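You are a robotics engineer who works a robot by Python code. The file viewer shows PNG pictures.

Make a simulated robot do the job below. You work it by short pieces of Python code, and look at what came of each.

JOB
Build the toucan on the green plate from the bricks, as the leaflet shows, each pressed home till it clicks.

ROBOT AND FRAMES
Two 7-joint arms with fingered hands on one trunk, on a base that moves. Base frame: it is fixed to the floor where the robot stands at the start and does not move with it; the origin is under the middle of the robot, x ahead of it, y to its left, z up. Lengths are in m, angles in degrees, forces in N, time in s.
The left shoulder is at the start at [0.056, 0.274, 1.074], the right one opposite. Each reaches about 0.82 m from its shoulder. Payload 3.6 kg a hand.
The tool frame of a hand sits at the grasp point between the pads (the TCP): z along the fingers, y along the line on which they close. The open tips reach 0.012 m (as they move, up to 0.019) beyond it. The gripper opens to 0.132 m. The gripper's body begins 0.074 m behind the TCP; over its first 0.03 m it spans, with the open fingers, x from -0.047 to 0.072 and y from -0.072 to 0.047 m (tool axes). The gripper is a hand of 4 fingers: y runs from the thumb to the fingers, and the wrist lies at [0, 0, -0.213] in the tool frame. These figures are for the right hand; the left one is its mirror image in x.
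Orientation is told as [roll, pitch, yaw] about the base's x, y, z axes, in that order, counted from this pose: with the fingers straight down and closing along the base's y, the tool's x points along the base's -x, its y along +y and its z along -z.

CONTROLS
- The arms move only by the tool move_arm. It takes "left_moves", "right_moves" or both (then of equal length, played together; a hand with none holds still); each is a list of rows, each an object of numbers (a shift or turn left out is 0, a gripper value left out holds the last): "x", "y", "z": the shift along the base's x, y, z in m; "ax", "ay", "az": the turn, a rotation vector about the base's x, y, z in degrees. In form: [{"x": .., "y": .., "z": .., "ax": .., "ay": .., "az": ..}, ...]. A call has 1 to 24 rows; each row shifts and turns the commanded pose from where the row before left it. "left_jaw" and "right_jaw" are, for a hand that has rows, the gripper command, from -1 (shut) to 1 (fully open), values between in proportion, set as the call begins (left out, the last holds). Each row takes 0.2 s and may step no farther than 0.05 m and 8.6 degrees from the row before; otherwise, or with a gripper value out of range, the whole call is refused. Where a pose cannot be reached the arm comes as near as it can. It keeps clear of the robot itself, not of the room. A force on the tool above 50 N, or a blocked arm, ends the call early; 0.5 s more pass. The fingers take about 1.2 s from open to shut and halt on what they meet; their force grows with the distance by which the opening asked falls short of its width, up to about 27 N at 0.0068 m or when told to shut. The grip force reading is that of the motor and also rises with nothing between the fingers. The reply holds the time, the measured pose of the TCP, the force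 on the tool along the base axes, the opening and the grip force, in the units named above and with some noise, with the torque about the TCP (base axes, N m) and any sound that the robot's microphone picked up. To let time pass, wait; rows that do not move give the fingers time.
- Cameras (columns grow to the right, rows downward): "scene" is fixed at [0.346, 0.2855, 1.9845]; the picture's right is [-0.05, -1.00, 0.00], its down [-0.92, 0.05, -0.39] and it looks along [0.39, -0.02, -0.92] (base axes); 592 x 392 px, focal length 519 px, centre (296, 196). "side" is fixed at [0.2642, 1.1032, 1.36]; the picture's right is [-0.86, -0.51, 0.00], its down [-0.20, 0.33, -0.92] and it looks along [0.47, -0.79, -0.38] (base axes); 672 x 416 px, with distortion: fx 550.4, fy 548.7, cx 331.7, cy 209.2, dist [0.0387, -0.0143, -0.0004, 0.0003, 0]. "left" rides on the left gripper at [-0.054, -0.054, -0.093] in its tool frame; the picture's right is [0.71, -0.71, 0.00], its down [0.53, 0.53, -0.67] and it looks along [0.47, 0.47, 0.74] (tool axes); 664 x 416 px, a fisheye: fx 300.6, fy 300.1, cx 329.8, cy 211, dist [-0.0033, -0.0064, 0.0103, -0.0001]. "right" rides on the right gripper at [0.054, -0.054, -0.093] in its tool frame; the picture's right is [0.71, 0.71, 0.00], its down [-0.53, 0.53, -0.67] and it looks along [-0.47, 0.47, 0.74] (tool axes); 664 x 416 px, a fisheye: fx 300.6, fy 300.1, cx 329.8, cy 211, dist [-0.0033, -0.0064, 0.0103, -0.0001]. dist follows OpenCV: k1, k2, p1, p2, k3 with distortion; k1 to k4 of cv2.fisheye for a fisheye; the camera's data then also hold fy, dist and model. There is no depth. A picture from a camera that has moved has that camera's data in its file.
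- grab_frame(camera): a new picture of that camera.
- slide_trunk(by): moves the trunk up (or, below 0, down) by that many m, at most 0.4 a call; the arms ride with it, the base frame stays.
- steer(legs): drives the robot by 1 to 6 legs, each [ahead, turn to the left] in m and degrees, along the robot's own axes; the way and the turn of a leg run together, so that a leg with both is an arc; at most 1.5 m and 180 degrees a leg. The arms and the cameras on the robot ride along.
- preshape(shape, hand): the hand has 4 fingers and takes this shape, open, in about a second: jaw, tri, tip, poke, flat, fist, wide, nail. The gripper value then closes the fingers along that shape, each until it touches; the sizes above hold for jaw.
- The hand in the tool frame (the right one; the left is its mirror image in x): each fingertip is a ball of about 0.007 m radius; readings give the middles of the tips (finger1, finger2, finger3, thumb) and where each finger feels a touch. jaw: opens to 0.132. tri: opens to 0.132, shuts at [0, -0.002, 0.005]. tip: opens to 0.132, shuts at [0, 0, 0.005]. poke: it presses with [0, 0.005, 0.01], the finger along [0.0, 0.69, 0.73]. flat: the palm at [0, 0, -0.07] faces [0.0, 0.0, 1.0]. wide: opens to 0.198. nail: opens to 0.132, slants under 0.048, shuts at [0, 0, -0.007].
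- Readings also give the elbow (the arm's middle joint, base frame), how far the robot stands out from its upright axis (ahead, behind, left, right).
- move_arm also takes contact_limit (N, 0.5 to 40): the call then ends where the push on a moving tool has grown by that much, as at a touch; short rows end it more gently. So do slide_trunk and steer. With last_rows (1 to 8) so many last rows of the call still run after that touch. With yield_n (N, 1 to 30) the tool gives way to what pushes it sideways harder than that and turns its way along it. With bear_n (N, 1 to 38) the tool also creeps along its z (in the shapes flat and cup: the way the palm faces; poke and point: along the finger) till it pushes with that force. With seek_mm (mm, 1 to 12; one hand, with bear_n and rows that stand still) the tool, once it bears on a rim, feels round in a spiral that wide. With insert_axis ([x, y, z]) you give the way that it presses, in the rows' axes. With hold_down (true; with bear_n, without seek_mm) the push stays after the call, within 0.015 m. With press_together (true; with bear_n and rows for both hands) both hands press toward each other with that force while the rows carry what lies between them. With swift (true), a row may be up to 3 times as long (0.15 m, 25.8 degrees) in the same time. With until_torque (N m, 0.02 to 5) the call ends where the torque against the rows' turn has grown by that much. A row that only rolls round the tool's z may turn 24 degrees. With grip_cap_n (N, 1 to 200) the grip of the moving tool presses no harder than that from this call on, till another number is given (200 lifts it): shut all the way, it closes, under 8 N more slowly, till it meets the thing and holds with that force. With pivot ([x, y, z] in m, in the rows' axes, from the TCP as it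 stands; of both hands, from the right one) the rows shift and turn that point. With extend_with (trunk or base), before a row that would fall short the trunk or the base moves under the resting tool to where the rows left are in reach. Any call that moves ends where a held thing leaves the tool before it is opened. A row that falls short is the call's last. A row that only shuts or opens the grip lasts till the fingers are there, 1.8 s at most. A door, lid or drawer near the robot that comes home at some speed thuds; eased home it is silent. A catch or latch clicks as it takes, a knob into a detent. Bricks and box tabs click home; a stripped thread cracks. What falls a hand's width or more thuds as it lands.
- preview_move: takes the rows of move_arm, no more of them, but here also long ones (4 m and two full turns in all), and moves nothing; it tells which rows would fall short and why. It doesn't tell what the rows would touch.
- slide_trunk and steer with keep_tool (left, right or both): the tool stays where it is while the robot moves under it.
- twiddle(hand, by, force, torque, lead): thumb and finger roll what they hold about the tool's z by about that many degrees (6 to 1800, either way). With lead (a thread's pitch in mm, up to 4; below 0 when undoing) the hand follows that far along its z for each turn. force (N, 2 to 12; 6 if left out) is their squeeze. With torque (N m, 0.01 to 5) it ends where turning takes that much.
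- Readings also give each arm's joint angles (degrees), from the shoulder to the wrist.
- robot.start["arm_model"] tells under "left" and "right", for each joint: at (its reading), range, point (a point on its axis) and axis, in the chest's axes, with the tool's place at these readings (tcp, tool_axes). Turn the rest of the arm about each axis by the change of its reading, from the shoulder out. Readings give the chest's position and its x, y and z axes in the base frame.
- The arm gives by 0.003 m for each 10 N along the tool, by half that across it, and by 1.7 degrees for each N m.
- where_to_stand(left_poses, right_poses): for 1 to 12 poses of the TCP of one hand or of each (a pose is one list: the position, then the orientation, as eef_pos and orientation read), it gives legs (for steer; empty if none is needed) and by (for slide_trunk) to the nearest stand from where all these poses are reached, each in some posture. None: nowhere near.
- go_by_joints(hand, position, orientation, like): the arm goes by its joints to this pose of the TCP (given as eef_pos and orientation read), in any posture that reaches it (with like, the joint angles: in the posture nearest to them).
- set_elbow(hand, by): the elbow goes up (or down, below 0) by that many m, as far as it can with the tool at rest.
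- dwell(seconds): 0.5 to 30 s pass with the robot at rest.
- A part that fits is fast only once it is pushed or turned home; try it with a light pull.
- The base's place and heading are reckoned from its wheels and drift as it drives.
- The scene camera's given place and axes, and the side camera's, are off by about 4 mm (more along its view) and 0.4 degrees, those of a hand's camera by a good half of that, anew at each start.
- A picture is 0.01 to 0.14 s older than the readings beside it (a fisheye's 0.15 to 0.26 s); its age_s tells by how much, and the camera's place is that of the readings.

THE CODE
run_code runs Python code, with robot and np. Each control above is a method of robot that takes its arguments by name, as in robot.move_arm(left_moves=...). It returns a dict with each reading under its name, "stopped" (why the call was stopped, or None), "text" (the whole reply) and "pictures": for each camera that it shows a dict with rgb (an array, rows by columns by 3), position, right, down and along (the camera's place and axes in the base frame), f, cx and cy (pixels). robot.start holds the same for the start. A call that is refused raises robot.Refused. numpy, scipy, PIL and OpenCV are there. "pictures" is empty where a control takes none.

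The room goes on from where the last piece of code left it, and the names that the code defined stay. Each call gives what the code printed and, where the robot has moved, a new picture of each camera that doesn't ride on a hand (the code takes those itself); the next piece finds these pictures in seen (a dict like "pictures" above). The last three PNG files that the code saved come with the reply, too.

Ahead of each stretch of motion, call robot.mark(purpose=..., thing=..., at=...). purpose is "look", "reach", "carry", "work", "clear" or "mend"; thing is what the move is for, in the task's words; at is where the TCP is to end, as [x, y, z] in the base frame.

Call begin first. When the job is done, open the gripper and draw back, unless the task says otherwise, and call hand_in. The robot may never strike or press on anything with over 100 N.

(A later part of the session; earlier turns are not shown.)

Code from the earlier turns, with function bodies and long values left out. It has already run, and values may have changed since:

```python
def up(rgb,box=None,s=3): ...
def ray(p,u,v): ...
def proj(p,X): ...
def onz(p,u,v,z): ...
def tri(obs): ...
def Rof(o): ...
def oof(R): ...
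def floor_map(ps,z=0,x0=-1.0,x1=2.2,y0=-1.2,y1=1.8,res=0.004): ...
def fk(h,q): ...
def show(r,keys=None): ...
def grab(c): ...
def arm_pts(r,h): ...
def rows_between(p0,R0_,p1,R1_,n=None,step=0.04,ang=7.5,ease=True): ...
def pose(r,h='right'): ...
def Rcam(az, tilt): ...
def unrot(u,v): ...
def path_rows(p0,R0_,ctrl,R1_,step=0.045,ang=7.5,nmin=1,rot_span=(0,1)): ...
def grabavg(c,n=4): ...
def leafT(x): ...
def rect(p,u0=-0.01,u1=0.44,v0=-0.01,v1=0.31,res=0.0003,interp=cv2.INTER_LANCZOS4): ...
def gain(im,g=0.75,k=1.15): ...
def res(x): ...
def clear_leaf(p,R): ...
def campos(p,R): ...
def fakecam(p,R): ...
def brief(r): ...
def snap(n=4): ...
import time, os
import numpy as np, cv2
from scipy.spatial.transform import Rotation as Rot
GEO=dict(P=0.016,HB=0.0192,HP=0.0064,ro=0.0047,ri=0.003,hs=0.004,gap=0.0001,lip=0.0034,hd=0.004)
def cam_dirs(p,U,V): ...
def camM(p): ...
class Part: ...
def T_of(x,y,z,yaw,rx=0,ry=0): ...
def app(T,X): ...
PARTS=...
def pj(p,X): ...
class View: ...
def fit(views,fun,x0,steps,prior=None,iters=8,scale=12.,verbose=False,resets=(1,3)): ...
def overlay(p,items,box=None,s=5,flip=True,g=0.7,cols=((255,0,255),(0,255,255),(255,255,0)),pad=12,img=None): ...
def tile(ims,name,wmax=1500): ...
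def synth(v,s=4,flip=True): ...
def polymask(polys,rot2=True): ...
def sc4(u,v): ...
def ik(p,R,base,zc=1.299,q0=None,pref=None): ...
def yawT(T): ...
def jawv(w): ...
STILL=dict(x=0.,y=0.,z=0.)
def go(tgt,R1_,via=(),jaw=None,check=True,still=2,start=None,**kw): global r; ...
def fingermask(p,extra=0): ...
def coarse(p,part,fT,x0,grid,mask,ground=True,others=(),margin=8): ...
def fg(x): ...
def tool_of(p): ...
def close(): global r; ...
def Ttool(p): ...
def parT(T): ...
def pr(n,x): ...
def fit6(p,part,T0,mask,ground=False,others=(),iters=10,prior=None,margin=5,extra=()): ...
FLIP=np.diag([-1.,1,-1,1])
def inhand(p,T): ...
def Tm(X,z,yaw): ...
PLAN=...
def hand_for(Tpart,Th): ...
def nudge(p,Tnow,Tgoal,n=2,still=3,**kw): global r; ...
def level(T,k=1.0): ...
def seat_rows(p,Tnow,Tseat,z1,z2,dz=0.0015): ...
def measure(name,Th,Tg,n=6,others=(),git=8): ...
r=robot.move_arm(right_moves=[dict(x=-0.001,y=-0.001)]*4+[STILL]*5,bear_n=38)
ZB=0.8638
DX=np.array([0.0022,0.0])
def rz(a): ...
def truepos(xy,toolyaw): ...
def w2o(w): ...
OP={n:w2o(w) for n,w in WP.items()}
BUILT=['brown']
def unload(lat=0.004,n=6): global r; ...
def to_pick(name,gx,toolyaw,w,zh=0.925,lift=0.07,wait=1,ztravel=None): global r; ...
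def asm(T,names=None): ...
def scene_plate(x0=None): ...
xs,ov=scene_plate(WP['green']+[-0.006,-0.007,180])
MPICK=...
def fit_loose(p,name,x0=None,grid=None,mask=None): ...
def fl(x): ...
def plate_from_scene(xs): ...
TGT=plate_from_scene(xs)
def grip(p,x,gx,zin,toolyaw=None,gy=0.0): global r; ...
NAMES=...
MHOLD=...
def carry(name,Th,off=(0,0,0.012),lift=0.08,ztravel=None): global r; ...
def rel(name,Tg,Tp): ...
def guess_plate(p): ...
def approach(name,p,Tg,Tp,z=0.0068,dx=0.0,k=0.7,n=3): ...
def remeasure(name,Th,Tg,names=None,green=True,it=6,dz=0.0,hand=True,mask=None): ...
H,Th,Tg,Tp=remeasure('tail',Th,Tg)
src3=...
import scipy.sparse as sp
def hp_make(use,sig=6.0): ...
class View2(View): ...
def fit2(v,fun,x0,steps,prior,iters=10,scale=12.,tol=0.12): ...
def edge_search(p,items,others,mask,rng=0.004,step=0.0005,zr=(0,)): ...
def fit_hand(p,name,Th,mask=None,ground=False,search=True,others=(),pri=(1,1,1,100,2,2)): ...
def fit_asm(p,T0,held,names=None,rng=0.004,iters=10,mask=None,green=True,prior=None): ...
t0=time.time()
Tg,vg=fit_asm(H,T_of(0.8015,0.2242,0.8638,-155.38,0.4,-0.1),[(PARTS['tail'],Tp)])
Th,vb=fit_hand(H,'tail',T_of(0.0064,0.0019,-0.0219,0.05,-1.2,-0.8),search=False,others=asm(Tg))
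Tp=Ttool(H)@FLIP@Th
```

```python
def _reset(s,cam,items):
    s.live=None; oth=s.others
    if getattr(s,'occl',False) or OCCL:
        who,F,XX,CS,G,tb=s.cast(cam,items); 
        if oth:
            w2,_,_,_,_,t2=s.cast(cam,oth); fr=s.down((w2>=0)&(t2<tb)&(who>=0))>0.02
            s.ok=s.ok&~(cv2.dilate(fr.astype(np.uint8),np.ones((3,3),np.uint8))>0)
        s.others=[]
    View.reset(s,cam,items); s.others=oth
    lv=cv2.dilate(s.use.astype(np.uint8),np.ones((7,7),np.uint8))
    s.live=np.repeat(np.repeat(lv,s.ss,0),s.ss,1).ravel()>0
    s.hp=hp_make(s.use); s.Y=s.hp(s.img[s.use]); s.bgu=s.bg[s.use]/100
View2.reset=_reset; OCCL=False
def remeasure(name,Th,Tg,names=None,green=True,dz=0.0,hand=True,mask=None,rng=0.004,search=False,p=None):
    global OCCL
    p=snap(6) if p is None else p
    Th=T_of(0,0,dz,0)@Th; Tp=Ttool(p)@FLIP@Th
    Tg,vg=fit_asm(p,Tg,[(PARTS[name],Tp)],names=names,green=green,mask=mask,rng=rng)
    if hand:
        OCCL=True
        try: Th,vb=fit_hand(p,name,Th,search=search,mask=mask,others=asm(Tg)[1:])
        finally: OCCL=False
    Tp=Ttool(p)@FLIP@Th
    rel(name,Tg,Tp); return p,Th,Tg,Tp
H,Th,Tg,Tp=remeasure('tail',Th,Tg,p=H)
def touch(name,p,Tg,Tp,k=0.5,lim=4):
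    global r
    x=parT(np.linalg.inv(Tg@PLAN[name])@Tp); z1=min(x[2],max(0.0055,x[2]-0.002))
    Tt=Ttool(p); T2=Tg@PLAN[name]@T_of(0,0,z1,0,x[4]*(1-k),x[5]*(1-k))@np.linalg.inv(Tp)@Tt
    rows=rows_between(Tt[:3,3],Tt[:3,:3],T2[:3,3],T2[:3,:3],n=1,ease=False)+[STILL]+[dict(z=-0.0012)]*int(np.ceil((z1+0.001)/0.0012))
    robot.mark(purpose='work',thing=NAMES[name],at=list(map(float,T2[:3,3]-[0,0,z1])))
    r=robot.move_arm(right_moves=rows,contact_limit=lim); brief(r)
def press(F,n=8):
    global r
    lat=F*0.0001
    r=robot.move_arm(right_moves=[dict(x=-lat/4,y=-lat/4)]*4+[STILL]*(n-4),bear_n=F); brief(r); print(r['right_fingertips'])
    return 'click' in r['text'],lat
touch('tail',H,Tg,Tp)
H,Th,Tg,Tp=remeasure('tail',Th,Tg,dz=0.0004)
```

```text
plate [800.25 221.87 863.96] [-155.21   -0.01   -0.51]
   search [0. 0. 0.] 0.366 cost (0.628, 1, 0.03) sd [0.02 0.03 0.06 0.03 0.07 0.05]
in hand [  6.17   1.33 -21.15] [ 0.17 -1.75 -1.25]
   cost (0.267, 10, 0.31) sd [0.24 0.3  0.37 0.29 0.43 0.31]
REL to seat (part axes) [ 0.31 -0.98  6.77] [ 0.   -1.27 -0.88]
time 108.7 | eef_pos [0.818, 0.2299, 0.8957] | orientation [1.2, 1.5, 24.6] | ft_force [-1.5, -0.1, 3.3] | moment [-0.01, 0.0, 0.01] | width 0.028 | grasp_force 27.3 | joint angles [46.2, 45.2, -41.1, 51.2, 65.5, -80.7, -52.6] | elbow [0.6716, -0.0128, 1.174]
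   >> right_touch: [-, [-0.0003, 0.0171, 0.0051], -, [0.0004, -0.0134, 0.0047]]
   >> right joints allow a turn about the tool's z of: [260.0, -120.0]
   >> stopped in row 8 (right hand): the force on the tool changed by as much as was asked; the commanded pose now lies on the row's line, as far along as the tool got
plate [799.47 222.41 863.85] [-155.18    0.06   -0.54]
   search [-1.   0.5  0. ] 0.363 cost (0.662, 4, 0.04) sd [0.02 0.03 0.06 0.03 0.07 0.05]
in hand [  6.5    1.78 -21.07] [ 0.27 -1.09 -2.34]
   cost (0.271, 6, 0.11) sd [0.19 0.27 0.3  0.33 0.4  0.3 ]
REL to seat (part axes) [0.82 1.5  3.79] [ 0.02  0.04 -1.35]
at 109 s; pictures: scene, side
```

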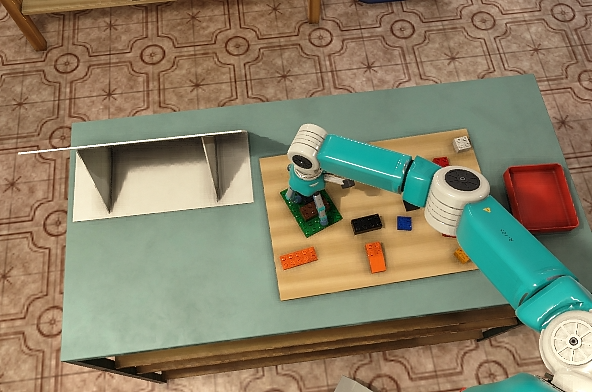

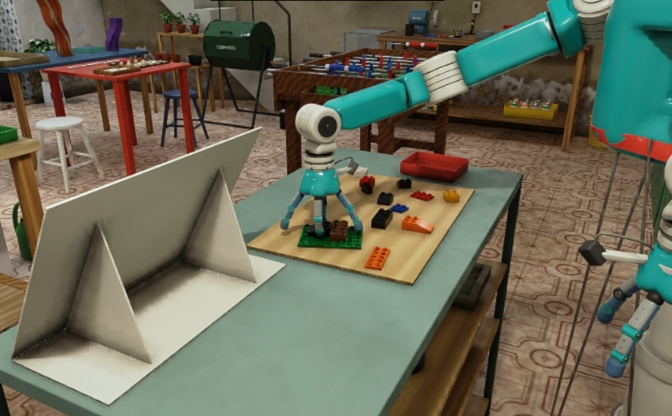

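```python
r=robot.move_arm(right_moves=[dict(x=0.0,y=-0.0006)]*3+[STILL]*2,bear_n=10); brief(r)
H,Th,Tg,Tp=remeasure('tail',Th,Tg,dz=0.0008)
tile([overlay(H,asm(Tg)[1:]+[(PARTS['tail'],Tp)],s=5)],'a.png',1900)
```

```text
time 109.9 | eef_pos [0.8171, 0.2293, 0.8952] | orientation [1.4, 1.3, 24.7] | ft_force [-0.8, 1.7, 10.6] | moment [-0.05, -0.07, 0.06] | width 0.0279 | grasp_force 27.2 | joint angles [46.0, 45.2, -41.0, 51.2, 65.4, -80.3, -52.8] | elbow [0.6701, -0.012, 1.1726]
   >> right_mean force: [-0.44, 1.97, 9.63]
   >> right_touch: [-, [0.0, 0.0176, 0.0036], -, [-0.0002, -0.014, 0.003]]
   >> right joints allow a turn about the tool's z of: [260.0, -120.0]
plate [800.69 223.2  864.38] [-155.21    0.09   -0.59]
   search [1.  0.5 0.8] 0.365 cost (0.647, 5, 0.02) sd [0.02 0.03 0.06 0.03 0.07 0.05]
in hand [  6.5    1.59 -20.15] [ 0.17 -1.88 -2.28]
   cost (0.267, 10, 0.15) sd [0.19 0.28 0.31 0.32 0.42 0.31]
REL to seat (part axes) [0.79 1.2  3.98] [-0.04 -0.55 -1.54]
at 110 s; pictures: scene, side, a.png
```

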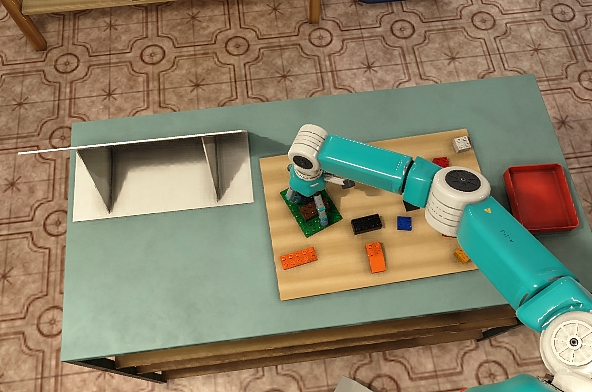

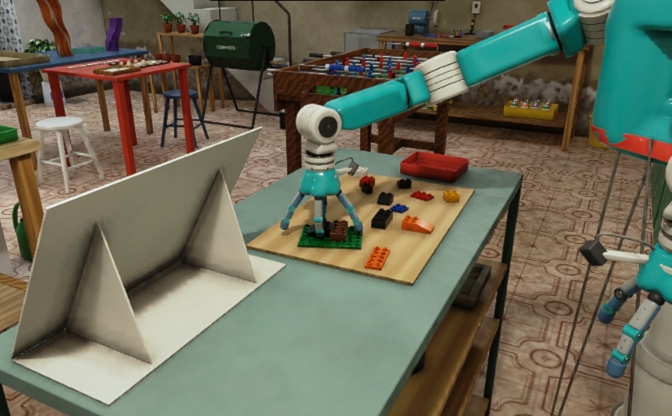

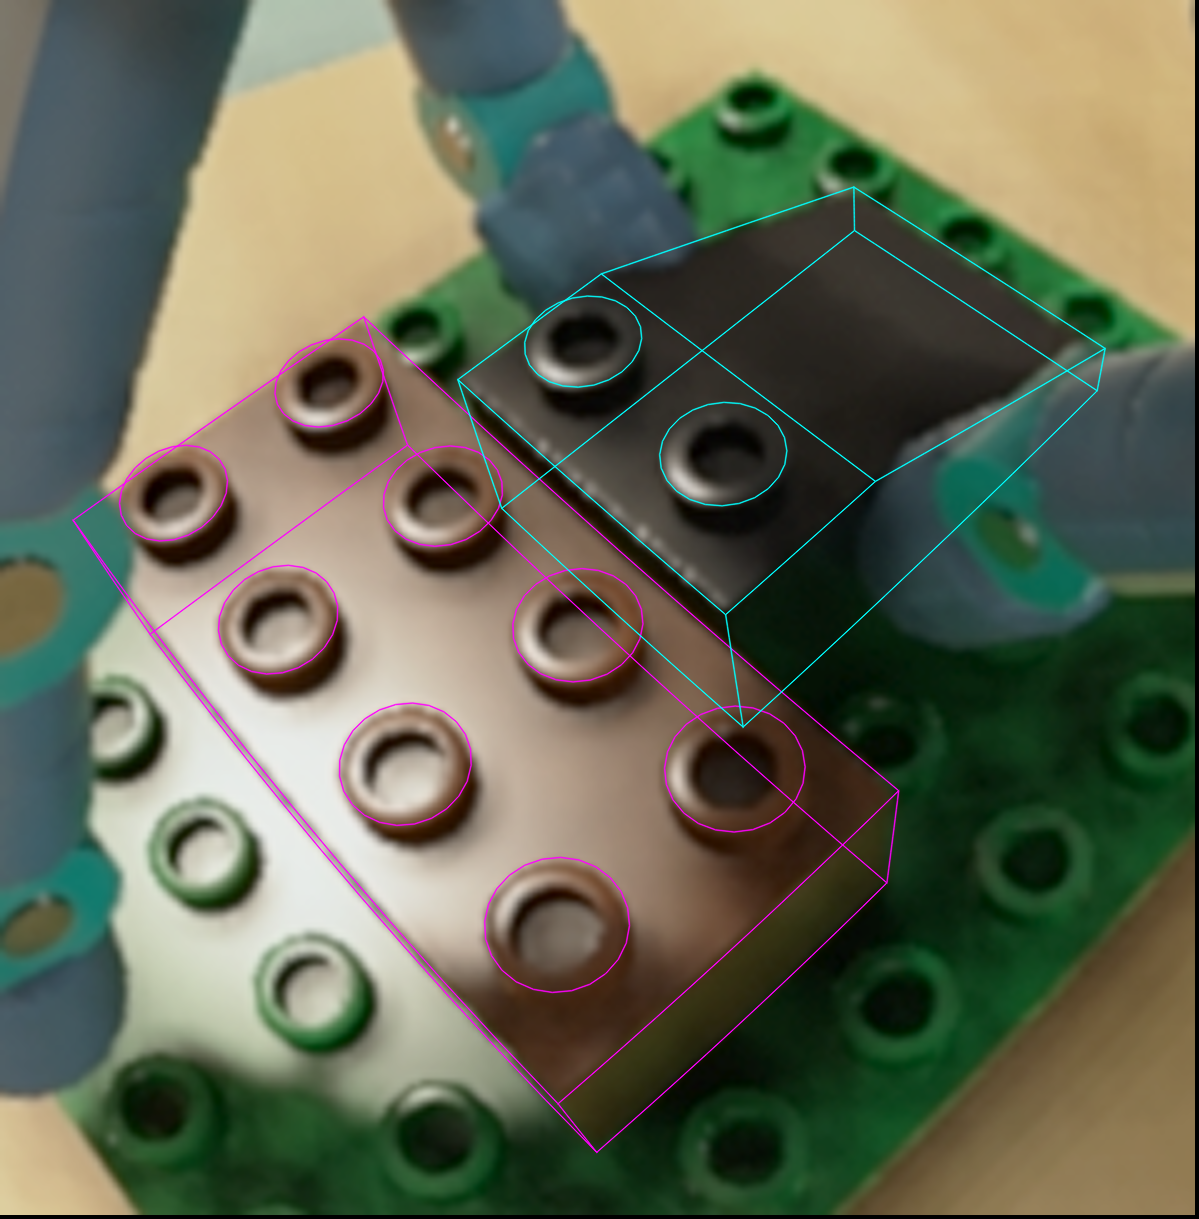

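```python
r=robot.move_arm(right_moves=[dict(x=-0.0006,y=-0.0004)]*3+[STILL]*3,bear_n=22); brief(r)
H,Th,Tg,Tp=remeasure('tail',Th,Tg,dz=0.0012)
```

```text
time 111.4 | eef_pos [0.8179, 0.2281, 0.8901] | orientation [1.3, 0.9, 24.5] | ft_force [0.7, -0.3, 22.6] | moment [-0.06, -0.08, -0.01] | width 0.0307 | grasp_force 27.0 | joint angles [45.6, 44.8, -41.0, 50.6, 65.0, -79.5, -52.9] | elbow [0.6687, -0.0095, 1.1705]
   >> right_mean force: [1.46, 0.89, 18.1]
   >> right_touch: [-, [-0.0003, 0.0172, 0.0035], -, [-0.0014, -0.015, 0.0052]]
   >> right joints allow a turn about the tool's z of: [260.0, -120.0]
plate [800.11 221.59 863.93] [-155.22    0.25   -0.52]
   search [-0.5 -1.5 -0.8] 0.364 cost (0.691, 4, 0.02) sd [0.02 0.03 0.05 0.03 0.07 0.05]
in hand [  6.62   0.96 -17.97] [-0.11 -0.78 -3.39]
   cost (0.285, 8, 0.12) sd [0.2  0.3  0.33 0.3  0.47 0.34]
REL to seat (part axes) [ 0.55 -0.4   1.46] [-0.39  0.66 -2.9 ]
at 111 s; pictures: scene, side
```

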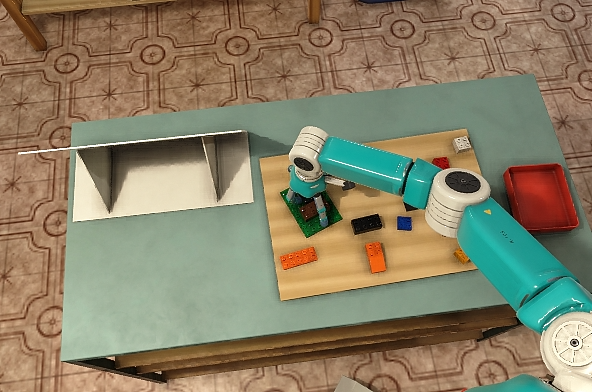

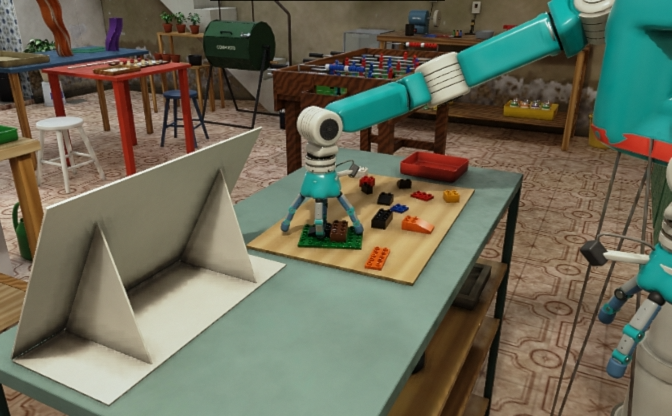

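```python
r=robot.move_arm(right_moves=[dict(x=-0.0002,y=-0.0003)]*3+[STILL]*4,bear_n=33); brief(r); print(r['right_fingertips'])
H,Th,Tg,Tp=remeasure('tail',Th,Tg,dz=0.0008)
tile([overlay(H,asm(Tg)[1:]+[(PARTS['tail'],Tp)],s=4)],'a.png',1900)
```

```text
time 113.0 | eef_pos [0.8166, 0.2274, 0.8877] | orientation [1.4, 0.5, 24.5] | ft_force [1.0, -3.6, 32.4] | moment [-0.03, -0.04, 0.01] | width 0.0322 | grasp_force 26.7 | joint angles [45.6, 44.5, -40.9, 50.0, 64.8, -78.9, -53.3] | elbow [0.6688, -0.0113, 1.1659]
   >> right_mean force: [1.31, -3.49, 31.85]
   >> right_touch: [-, [0.0003, 0.0179, 0.0037], -, [-0.0009, -0.0142, 0.0042]]
   >> right joints allow a turn about the tool's z of: [260.0, -120.0]
   >> heard: click
[[0.0758, 0.0, 0.0046], [0.0006, 0.0208, 0.0039], [-0.0766, 0.0, 0.0037], [-0.0003, -0.0163, 0.0027]]
plate [799.24 223.88 864.21] [-155.33    0.25   -0.37]
   search [-1.   2.   0.8] 0.365 cost (0.681, 4, 0.01) sd [0.02 0.03 0.05 0.03 0.07 0.05]
in hand [  6.37   2.25 -17.31] [-0.13 -1.83 -1.81]
   cost (0.237, 10, 0.49) sd [0.24 0.32 0.34 0.39 0.46 0.33]
REL to seat (part axes) [0.59 0.02 0.2 ] [-0.38 -0.33 -1.61]
at 113 s; pictures: scene, side, a.png
```

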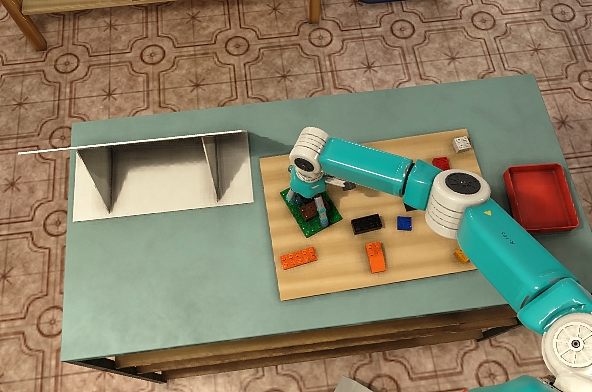

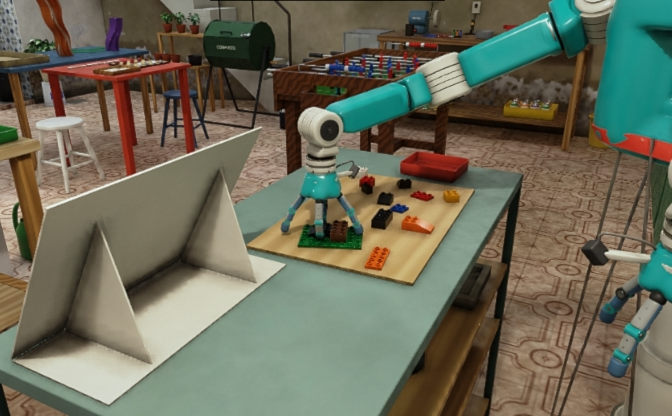

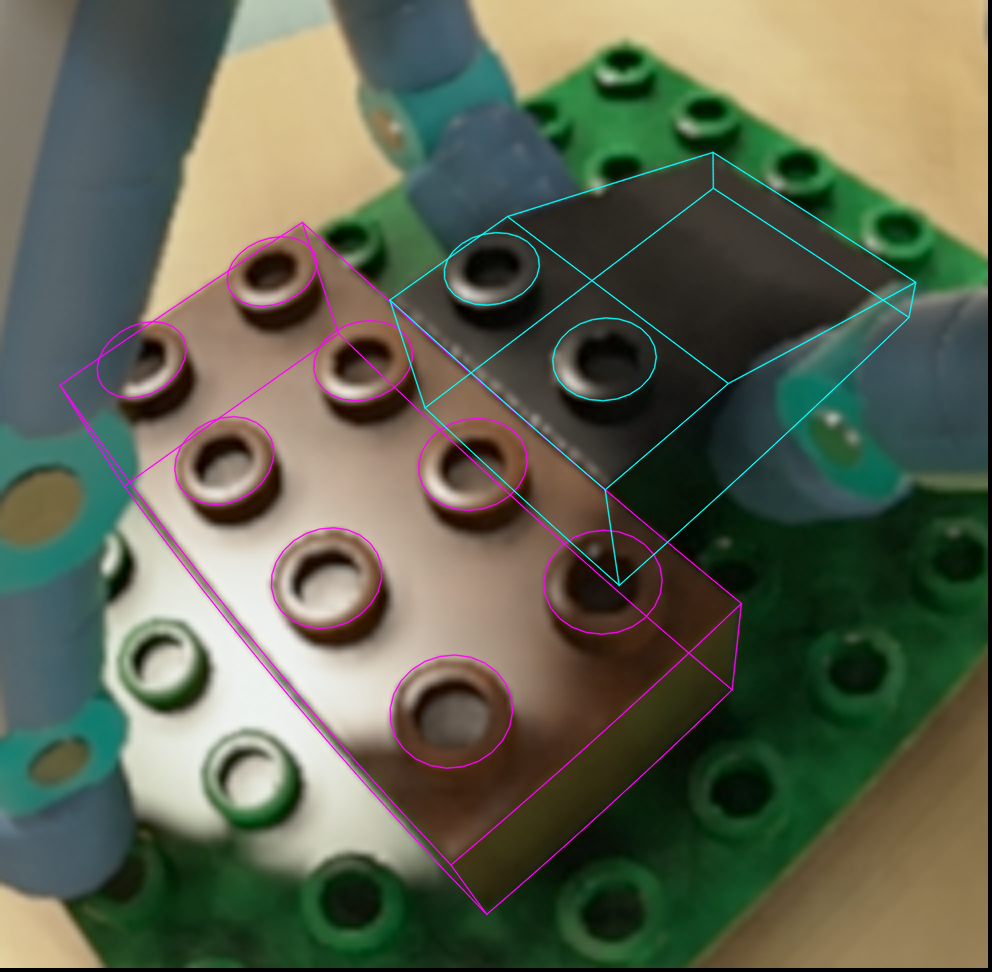

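```python
GEO['lip']=0.0075
def arch_rows(p0,R0_,p1,R1_,up0,up1,zt=None,step=0.048,ang=8.4,first=0.012,last=0.010,turn=None):
    """straight up by up0, over an arch, straight down the last up1; the hand turns between the straight parts"""
    p0=np.array(p0,float);p1=np.array(p1,float); a=p0+[0,0,up0]; b=p1+[0,0,up1]
    D=np.linalg.norm((b-a)[:2]); zt=max(a[2],b[2])+min(0.045,0.3*D) if zt is None else zt
    t=np.linspace(0,1,200)[:,None]; c1=np.r_[a[:2],zt]; c2=np.r_[b[:2],zt]
    B=(1-t)**3*a+3*t*(1-t)**2*c1+3*t*t*(1-t)*c2+t**3*b
    P_=np.concatenate([p0+(a-p0)*t[::5],B,b+(p1-b)*t[::5]]); s=np.r_[0,np.cumsum(np.linalg.norm(np.diff(P_,axis=0),axis=1)+1e-9)]; L=s[-1]
    rv=np.degrees(Rot.from_matrix(R1_@R0_.T).as_rotvec())
    if turn is not None and rv[2]*turn<0: rv=rv*(1-360/np.linalg.norm(rv))
    s0,s1=up0*0.8,L-up1*0.3; A=np.linalg.norm(rv)
    vmid=min(step,(s1-s0)*ang/max(A,1e-6))
    v=np.minimum.reduce([np.full_like(s,step),first+0.75*s,last+0.75*(L-s),np.where((s>s0-0.002)&(s<s1+0.002),vmid,1)])
    tt=np.r_[0,np.cumsum(np.diff(s)/v[1:])]; n=int(np.ceil(tt[-1])); sk=np.interp(np.linspace(0,tt[-1],n+1),tt,s)
    pts=np.stack([np.interp(sk,s,P_[:,j]) for j in range(3)],1); ur=np.clip((sk-s0)/(s1-s0),0,1)
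    return [dict(zip(['x','y','z','ax','ay','az'],map(float,np.r_[pts[i+1]-pts[i],rv*(ur[i+1]-ur[i])]))) for i in range(n)]
def run_rows(rows,jaw=None,wait=0,still=2):
    global r
    m=int(np.ceil(len(rows)/24)); merged=[{k:sum(q.get(k,0) for q in rows[i:i+m]) for k in ('x','y','z','ax','ay','az')} for i in range(0,len(rows),m)]
    pv=robot.preview_move(right_moves=merged)['text']
    if not pv.startswith('every'): print('NOT MOVED',pv); return False
    allr=[STILL]*wait+rows+[STILL]*still; print(len(allr),'rows')
    for i in range(0,len(allr),24):
        kw={} if jaw is None or i else {'right_jaw':jawv(jaw)}
        r=robot.move_arm(right_moves=allr[i:i+24],**kw); brief(r)
        if r['stopped']: return False
    return True
def to_pick(name,gx,toolyaw,w,zh=0.925,up0=0.03,zt=None,turn=None):
    o=OP[name]; g=o[:2]+rz(o[2])@[gx,0]
    p0,R_0=tool_of(grab('right'))
    robot.mark(purpose='reach',thing=NAMES[name],at=[float(g[0]),float(g[1]),0.882])
    return run_rows(arch_rows(p0,R_0,[g[0],g[1],zh],Rof([0,0,toolyaw]),up0,0.005,zt,turn=turn),jaw=w,wait=2)
def plate_true(p,Tg):
    x=parT(Tg); return T_of(*truepos(x,oof(tool_of(p)[1])[2]),ZB,x[3])
BUILT.append('tail'); TGT=plate_true(H,Tg); pr('plate true',parT(TGT))
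robot.mark(purpose='clear',thing='black 2x3 slope',at=[0.817,0.228,0.92])
r=robot.move_arm(right_moves=[dict(x=0.0007,y=0.0008)]*4+[STILL]*2,bear_n=1.5); brief(r)
r=robot.move_arm(right_moves=[STILL,STILL,dict(z=0.004),dict(z=0.008)],right_jaw=jawv(0.042)); brief(r)
p0,R_0=tool_of(grab('right')); o=OP['red']
robot.mark(purpose='reach',thing=NAMES['red'],at=[float(o[0]),float(o[1]),0.879])
ok=run_rows(arch_rows(p0,R_0,[o[0],o[1],0.918],Rof([0,0,o[2]+90]),0.022,0.005),jaw=0.064)
H=snap(6); up(H['rgb'][::-1,::-1].copy(),None,2).save('a.png'); print(r['right_fingertips'])
```

```text
plate true [797.24 222.97 863.8 ] [-155.33    0.      0.  ]
time 114.4 | eef_pos [0.8176, 0.2284, 0.8903] | orientation [1.3, 1.5, 24.6] | ft_force [-0.1, -0.4, 3.2] | moment [-0.01, 0.02, 0.03] | width 0.031 | grasp_force 27.5 | joint angles [45.7, 44.9, -40.8, 50.8, 65.1, -80.2, -52.9] | elbow [0.6681, -0.0111, 1.1696]
   >> right_mean force: [-0.34, 0.1, 2.71]
   >> right_touch: [-, [-0.0003, 0.0178, 0.0037], -, [0.0006, -0.0136, 0.0029]]
   >> right joints allow a turn about the tool's z of: [260.0, -120.0]
time 116.3 | eef_pos [0.8179, 0.2278, 0.9019] | orientation [1.2, 1.5, 24.6] | ft_force [-0.2, -0.8, -0.9] | moment [0.02, 0.0, -0.02] | width 0.0417 | grasp_force 0.0 | joint angles [45.8, 46.0, -40.4, 52.9, 65.4, -81.7, -52.0] | elbow [0.6712, -0.0131, 1.1718]
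   >> right joints allow a turn about the tool's z of: [260.0, -120.0]
12 rows
time 119.1 | eef_pos [0.722, -0.0897, 0.9196] | orientation [0.5, -0.1, 78.6] | ft_force [0.0, 0.8, -0.1] | moment [0.0, 0.01, 0.0] | width 0.0644 | grasp_force 0.0 | joint angles [-20.8, 100.0, -24.1, 114.1, 81.0, -45.2, -92.0] | elbow [0.6515, -0.2804, 1.3389]
   >> right_mean force: [-0.39, 0.05, -0.31]
   >> right joints allow a turn about the tool's z of: [270.0, -80.0]
[[0.0954, -0.0003, -0.0082], [0.0, 0.038, 0.0048], [-0.0952, 0.0002, -0.0076], [0.001, -0.0391, 0.0047]]
at 119 s; pictures: scene, side, a.png
```

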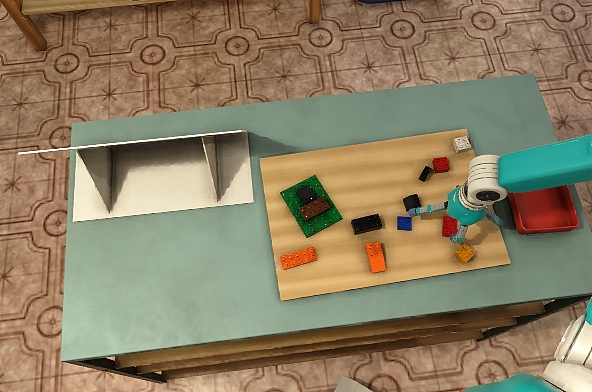

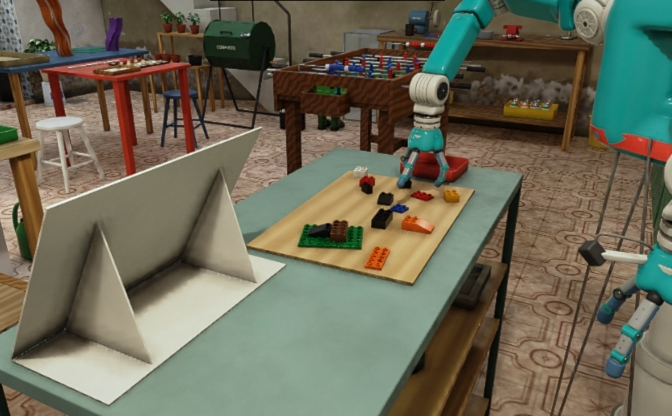

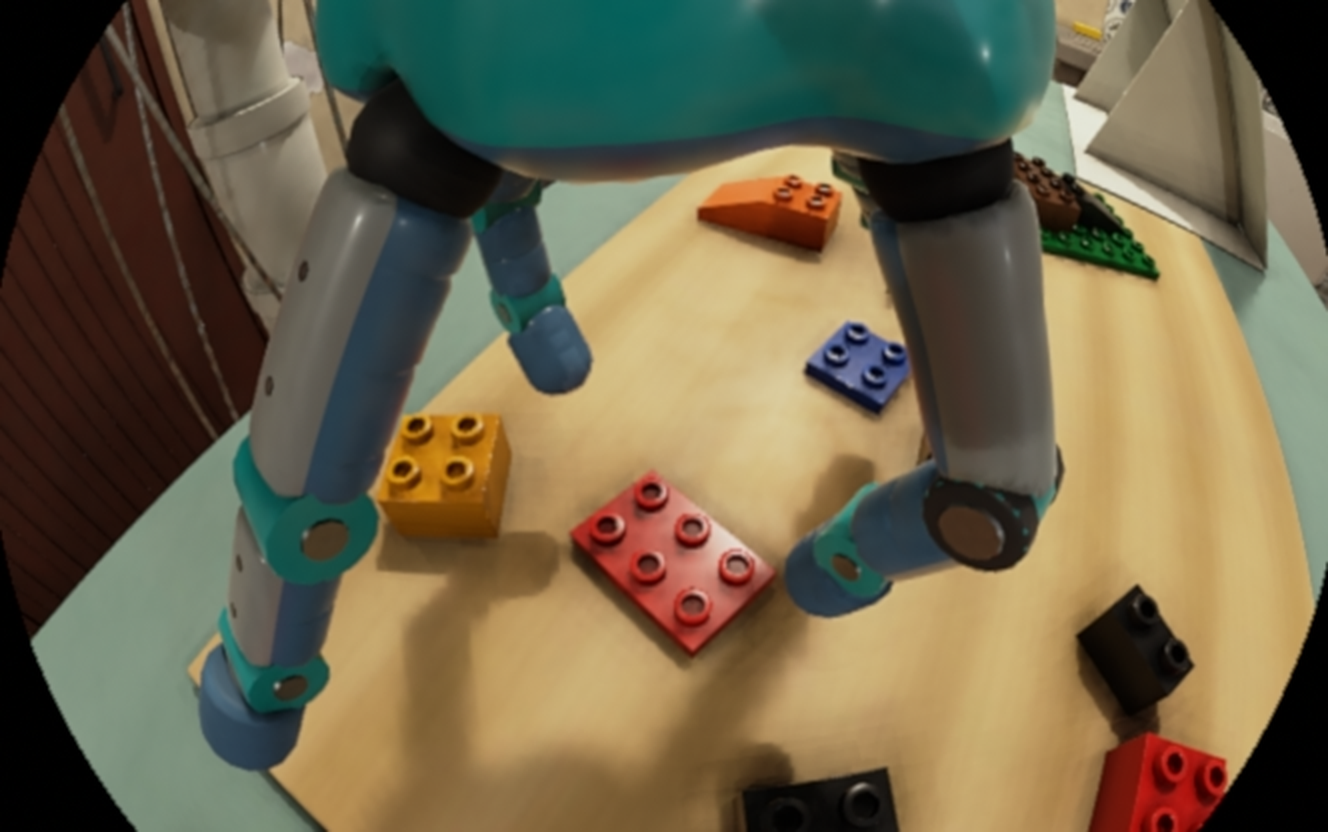

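```python
def fit_loose(p,name,mask=None,rng=0.005,others=()):
    mask=MPICK if mask is None else mask; ty=oof(tool_of(p)[1])[2]
    x0=np.r_[OP[name][:2]+rz(ty)@DX,ZB,OP[name][2]]; best=None
    for dy in(-3,0,3):
        d,s_=edge_search(p,[(PARTS[name],T_of(*(x0+[0,0,0,dy])))],others,mask,rng=rng)
        if best is None or s_>best[0]: best=(s_,x0+np.r_[d,dy])
    x0=best[1]; f=lambda x:[(PARTS[name],T_of(*x))]
    v=View2(p,f(x0),mask,margin=5,others=others)
    x,sg,cs=fit2(v,f,x0,[2e-4,2e-4,3e-4,.5],(x0,[1,1,0.001,100]))
    pr(name,x); print(cs,round(best[0],3),'vs guess',np.round((truepos(x,ty)-OP[name][:2])*1000,1),round(x[3]-OP[name][2],1))
    return x,v
x,v=fit_loose(H,'red')
xs,ov=scene_plate(xs); print(xs)
tile([synth(v,3),overlay(H,[(PARTS['red'],T_of(*x))],s=5),ov],'a.png',1900)
def grip_flat(p,x,gx,ty,gy=0.0):
    global r
    g=x[:2]+rz(x[3])@[gx,gy]-rz(ty)@(DX+[0,0.0004]); p0,R_0=tool_of(p); z1=ZB+0.021
    rows=path_rows(p0,R_0,[[g[0],g[1],z1+0.015],[g[0],g[1],z1]],Rof([0,0,ty]),step=0.016)
    r=robot.move_arm(right_moves=rows+[dict(z=-0.002)]*6,contact_limit=3); brief(r); print(r['right_fingertips'])
if abs(x[2]-ZB)<0.002:
    grip_flat(H,x,0,x[3]+90)
    Hc=snap(6); print(tool_of(Hc)[0])
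    x2,v=fit_loose(Hc,'red',mask=MPICK); pr('in hand',parT(inhand(Hc,T_of(*x2))))
    up(Hc['rgb'][::-1,::-1].copy(),(180,100,500,350),4).save('b.png')
```

```text
red [721.42 -88.62 863.13] [-12.17]
(0.486, 5, 0.08) 0.375 vs guess [-2.6 -1.8] -0.4
[  0.7929   0.2297 206.1306]
time 121.8 | eef_pos [0.7249, -0.0905, 0.8811] | orientation [0.4, -0.1, 78.1] | ft_force [-0.5, 0.6, 2.2] | moment [0.03, 0.04, 0.01] | width 0.0642 | grasp_force 0.1 | joint angles [-16.7, 91.0, -27.6, 109.3, 74.9, -48.5, -92.7] | elbow [0.6452, -0.288, 1.2911]
   >> right_touch: [-, [0.0008, 0.0396, 0.0127], -, [0.0011, -0.0417, 0.0116]]
   >> right joints allow a turn about the tool's z of: [330.0, -80.0]
   >> stopped in row 8 (right hand): the force on the tool changed by as much as was asked; the commanded pose now lies on the row's line, as far along as the tool got
[[0.0954, -0.0003, -0.0082], [0.0, 0.038, 0.0048], [-0.0952, 0.0002, -0.0076], [0.001, -0.0391, 0.0047]]
[ 0.7236 -0.0899  0.8808]
red [721.84 -87.23 864.24] [-12.12]
(0.701, 7, 0.01) 0.383 vs guess [-2.2 -0.4] -0.4
in hand [  2.25   2.19 -16.55] [-90.22  -0.08  -0.21]
at 122 s; pictures: scene, side, a.png, b.png
```

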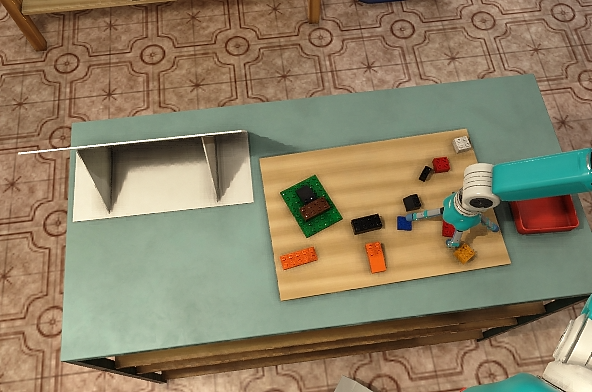

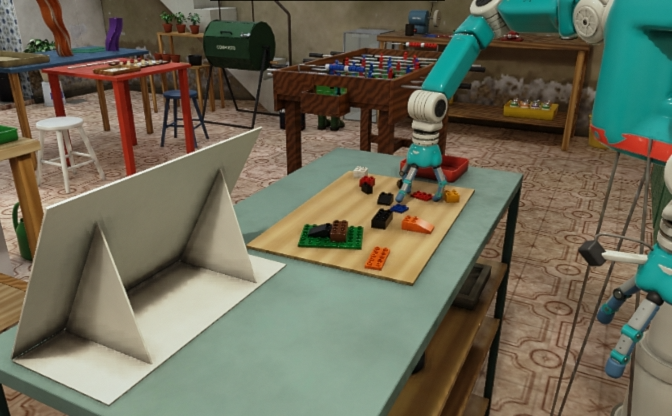

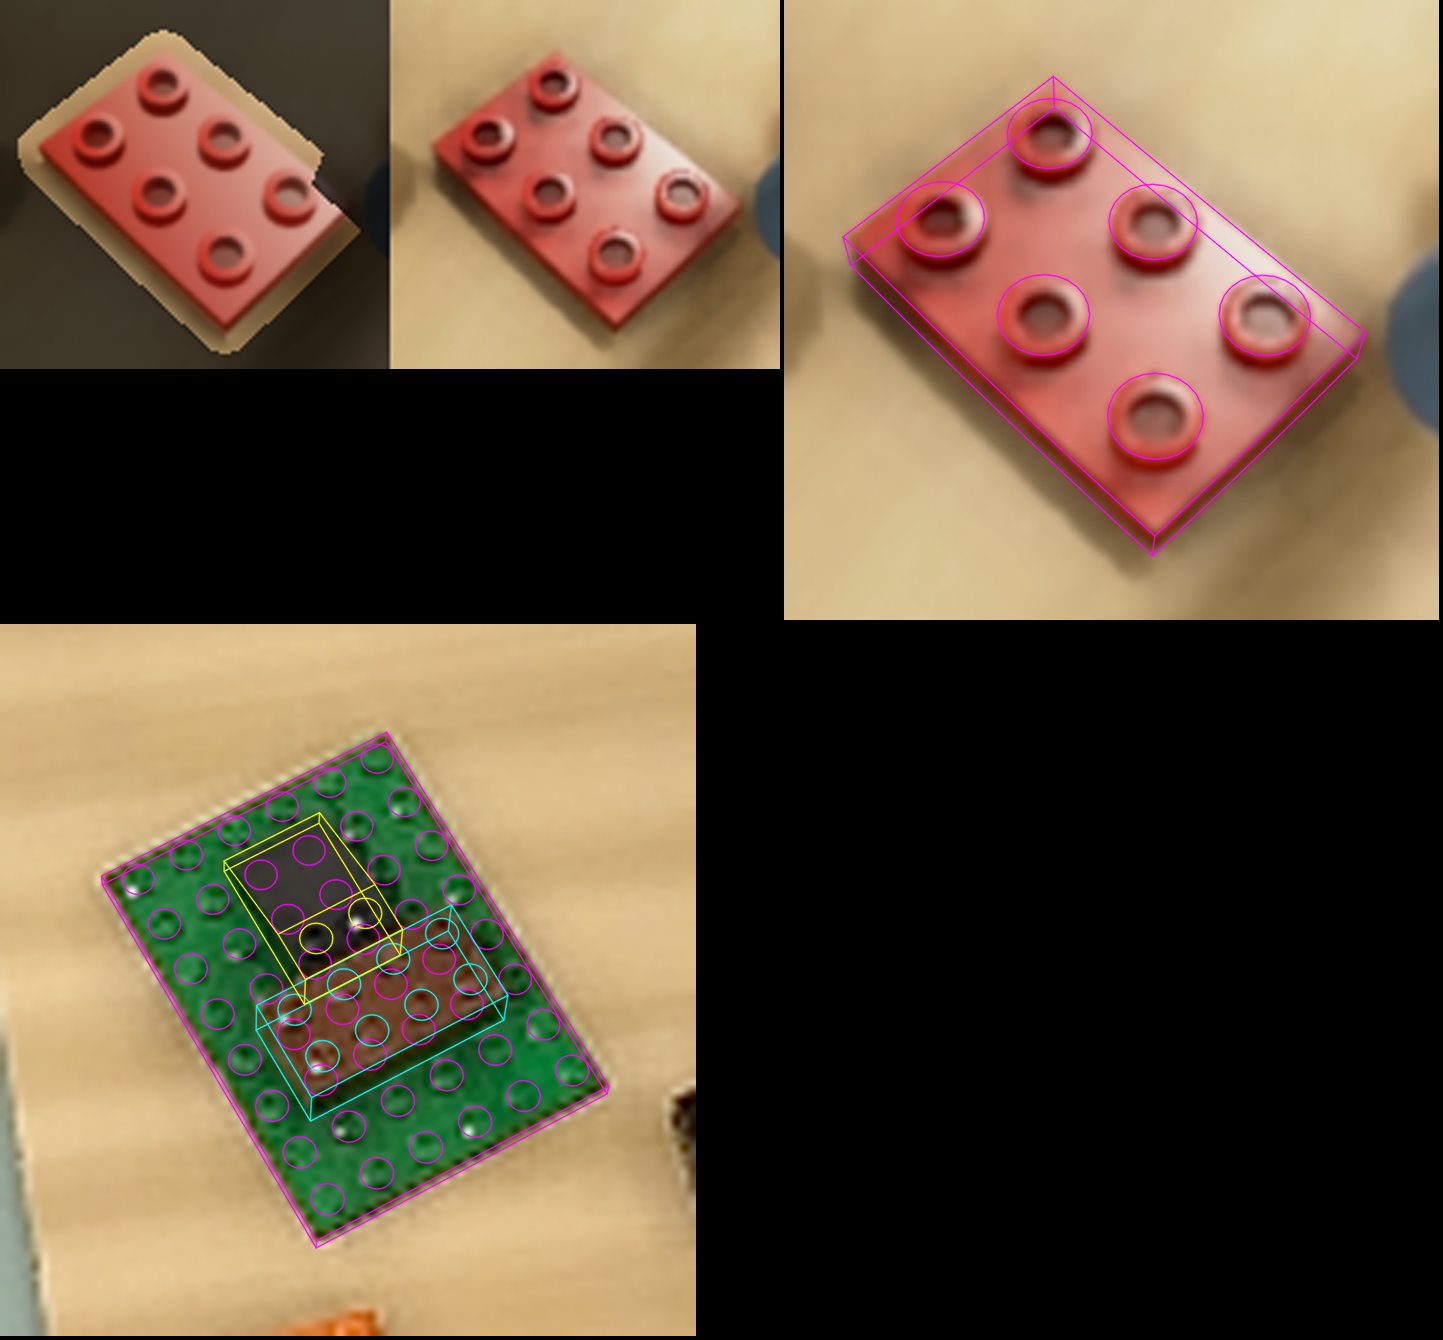

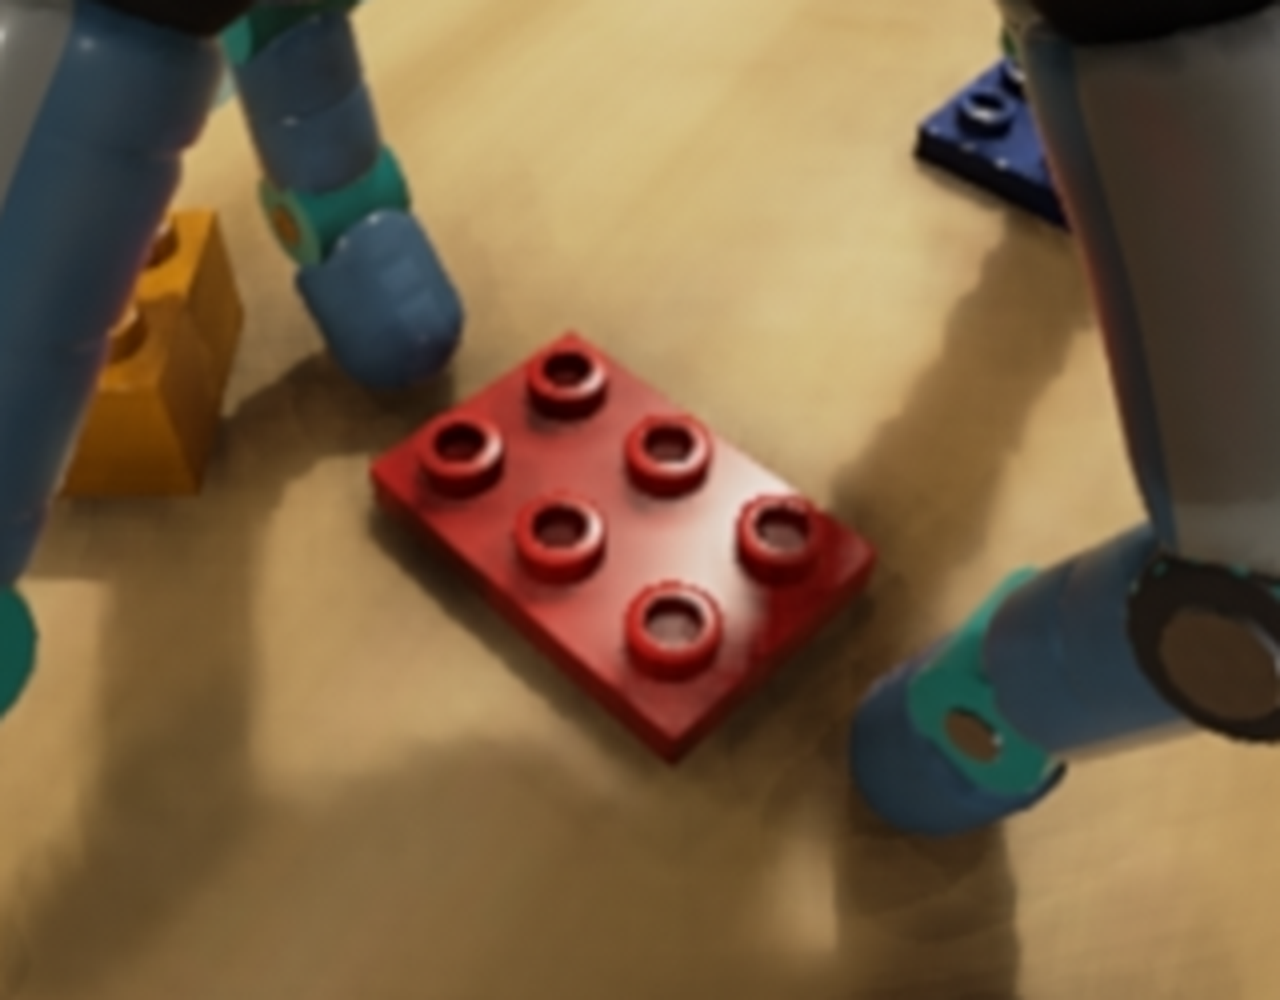

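```python
def carry(name,Th,off=(0,0,0.012),up0=0.03,up1=0.012,zt=None,turn=None,sym=0):
    global r
    Tp=TGT@T_of(*off,0)@PLAN[name]@T_of(0,0,0,sym); x=parT(Th); Hh=Tp@np.linalg.inv(T_of(*x[:4])); ty=yawT(Hh)
    tg=Hh[:3,3]+np.r_[-rz(ty)@DX*0+rz(ty)@DX,0]
    p0,R_0=tool_of(grab('right'))
    robot.mark(purpose='carry',thing=NAMES[name],at=list(map(float,tg-TGT[:3,:3]@np.array(off))))
    print('to',tg,ty)
    return run_rows(arch_rows(p0,R_0,tg,Rof([0,0,ty]),up0,up1,zt,turn=turn,first=0.008),still=3)
close()
Th=T_of(0.0022,0.0008,-0.0165,-90.2)
if 0.04<r['right_width']<0.05:
    ok=carry('red',Th,off=(0,0,0.0115)); print(r['right_fingertips'])
    H=snap(6); up(H['rgb'][::-1,::-1].copy(),None,2).save('a.png')
```

```text
time 122.5 | eef_pos [0.7253, -0.0901, 0.8813] | orientation [0.3, -0.1, 78.1] | ft_force [1.2, -0.5, 2.5] | moment [0.01, -0.05, 0.01] | width 0.0509 | grasp_force 0.0 | joint angles [-16.7, 91.0, -27.5, 109.4, 74.8, -48.4, -92.6] | elbow [0.6452, -0.288, 1.2911]
   >> right_mean force: [-0.3, -0.06, 2.27]
   >> right_touch: [-, [0.0015, 0.0311, 0.0134], -, [0.0011, -0.0342, 0.0114]]
   >> right joints allow a turn about the tool's z of: [330.0, -80.0]
[[0.0954, -0.0003, -0.0082], [-0.0003, 0.0324, 0.0044], [-0.0952, 0.0002, -0.0076], [-0.0011, -0.0326, 0.0054]]
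at 122 s; pictures: scene, side
```

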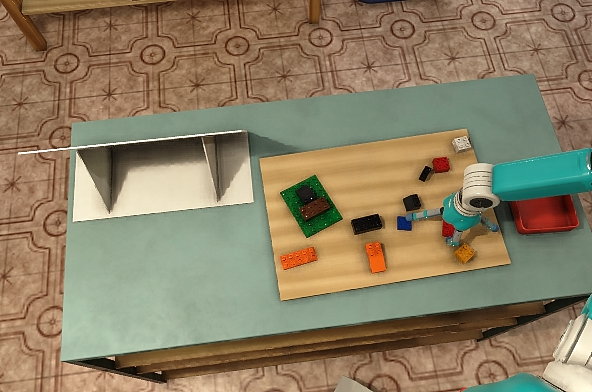

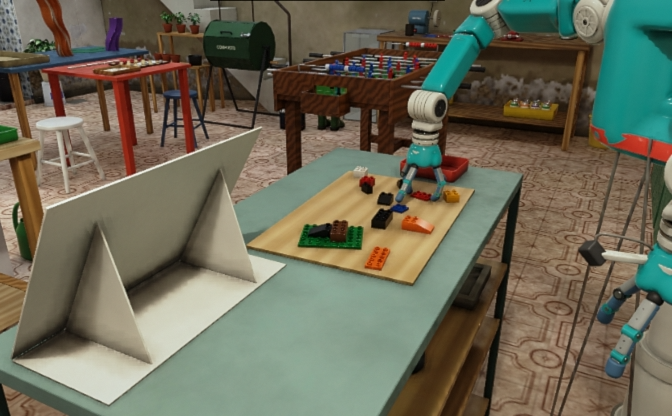

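```python
r=robot.move_arm(right_moves=[STILL]*3,right_jaw=-1); brief(r); print(r['right_fingertips'])
Hc=snap(4); up(Hc['rgb'][::-1,::-1].copy(),(180,100,500,350),3).save('b.png')
```

```text
time 123.7 | eef_pos [0.7253, -0.09, 0.8806] | orientation [0.0, -0.3, 77.6] | ft_force [-1.3, -0.4, 2.3] | moment [0.08, 0.0, -0.03] | width 0.0147 | grasp_force 27.3 | joint angles [-16.7, 90.9, -27.5, 109.4, 74.4, -48.4, -91.9] | elbow [0.6475, -0.2872, 1.2882]
   >> right_mean force: [0.25, -0.07, 2.74]
   >> right_touch: [-, -, [-0.0919, -0.0013, 0.0026], -]
   >> right joints allow a turn about the tool's z of: [330.0, -80.0]
[[0.0845, -0.0002, 0.0001], [0.0005, 0.0004, -0.0051], [-0.0854, -0.0002, 0.0001], [0.0004, -0.0057, -0.0012]]
at 124 s; pictures: scene, side, b.png
```

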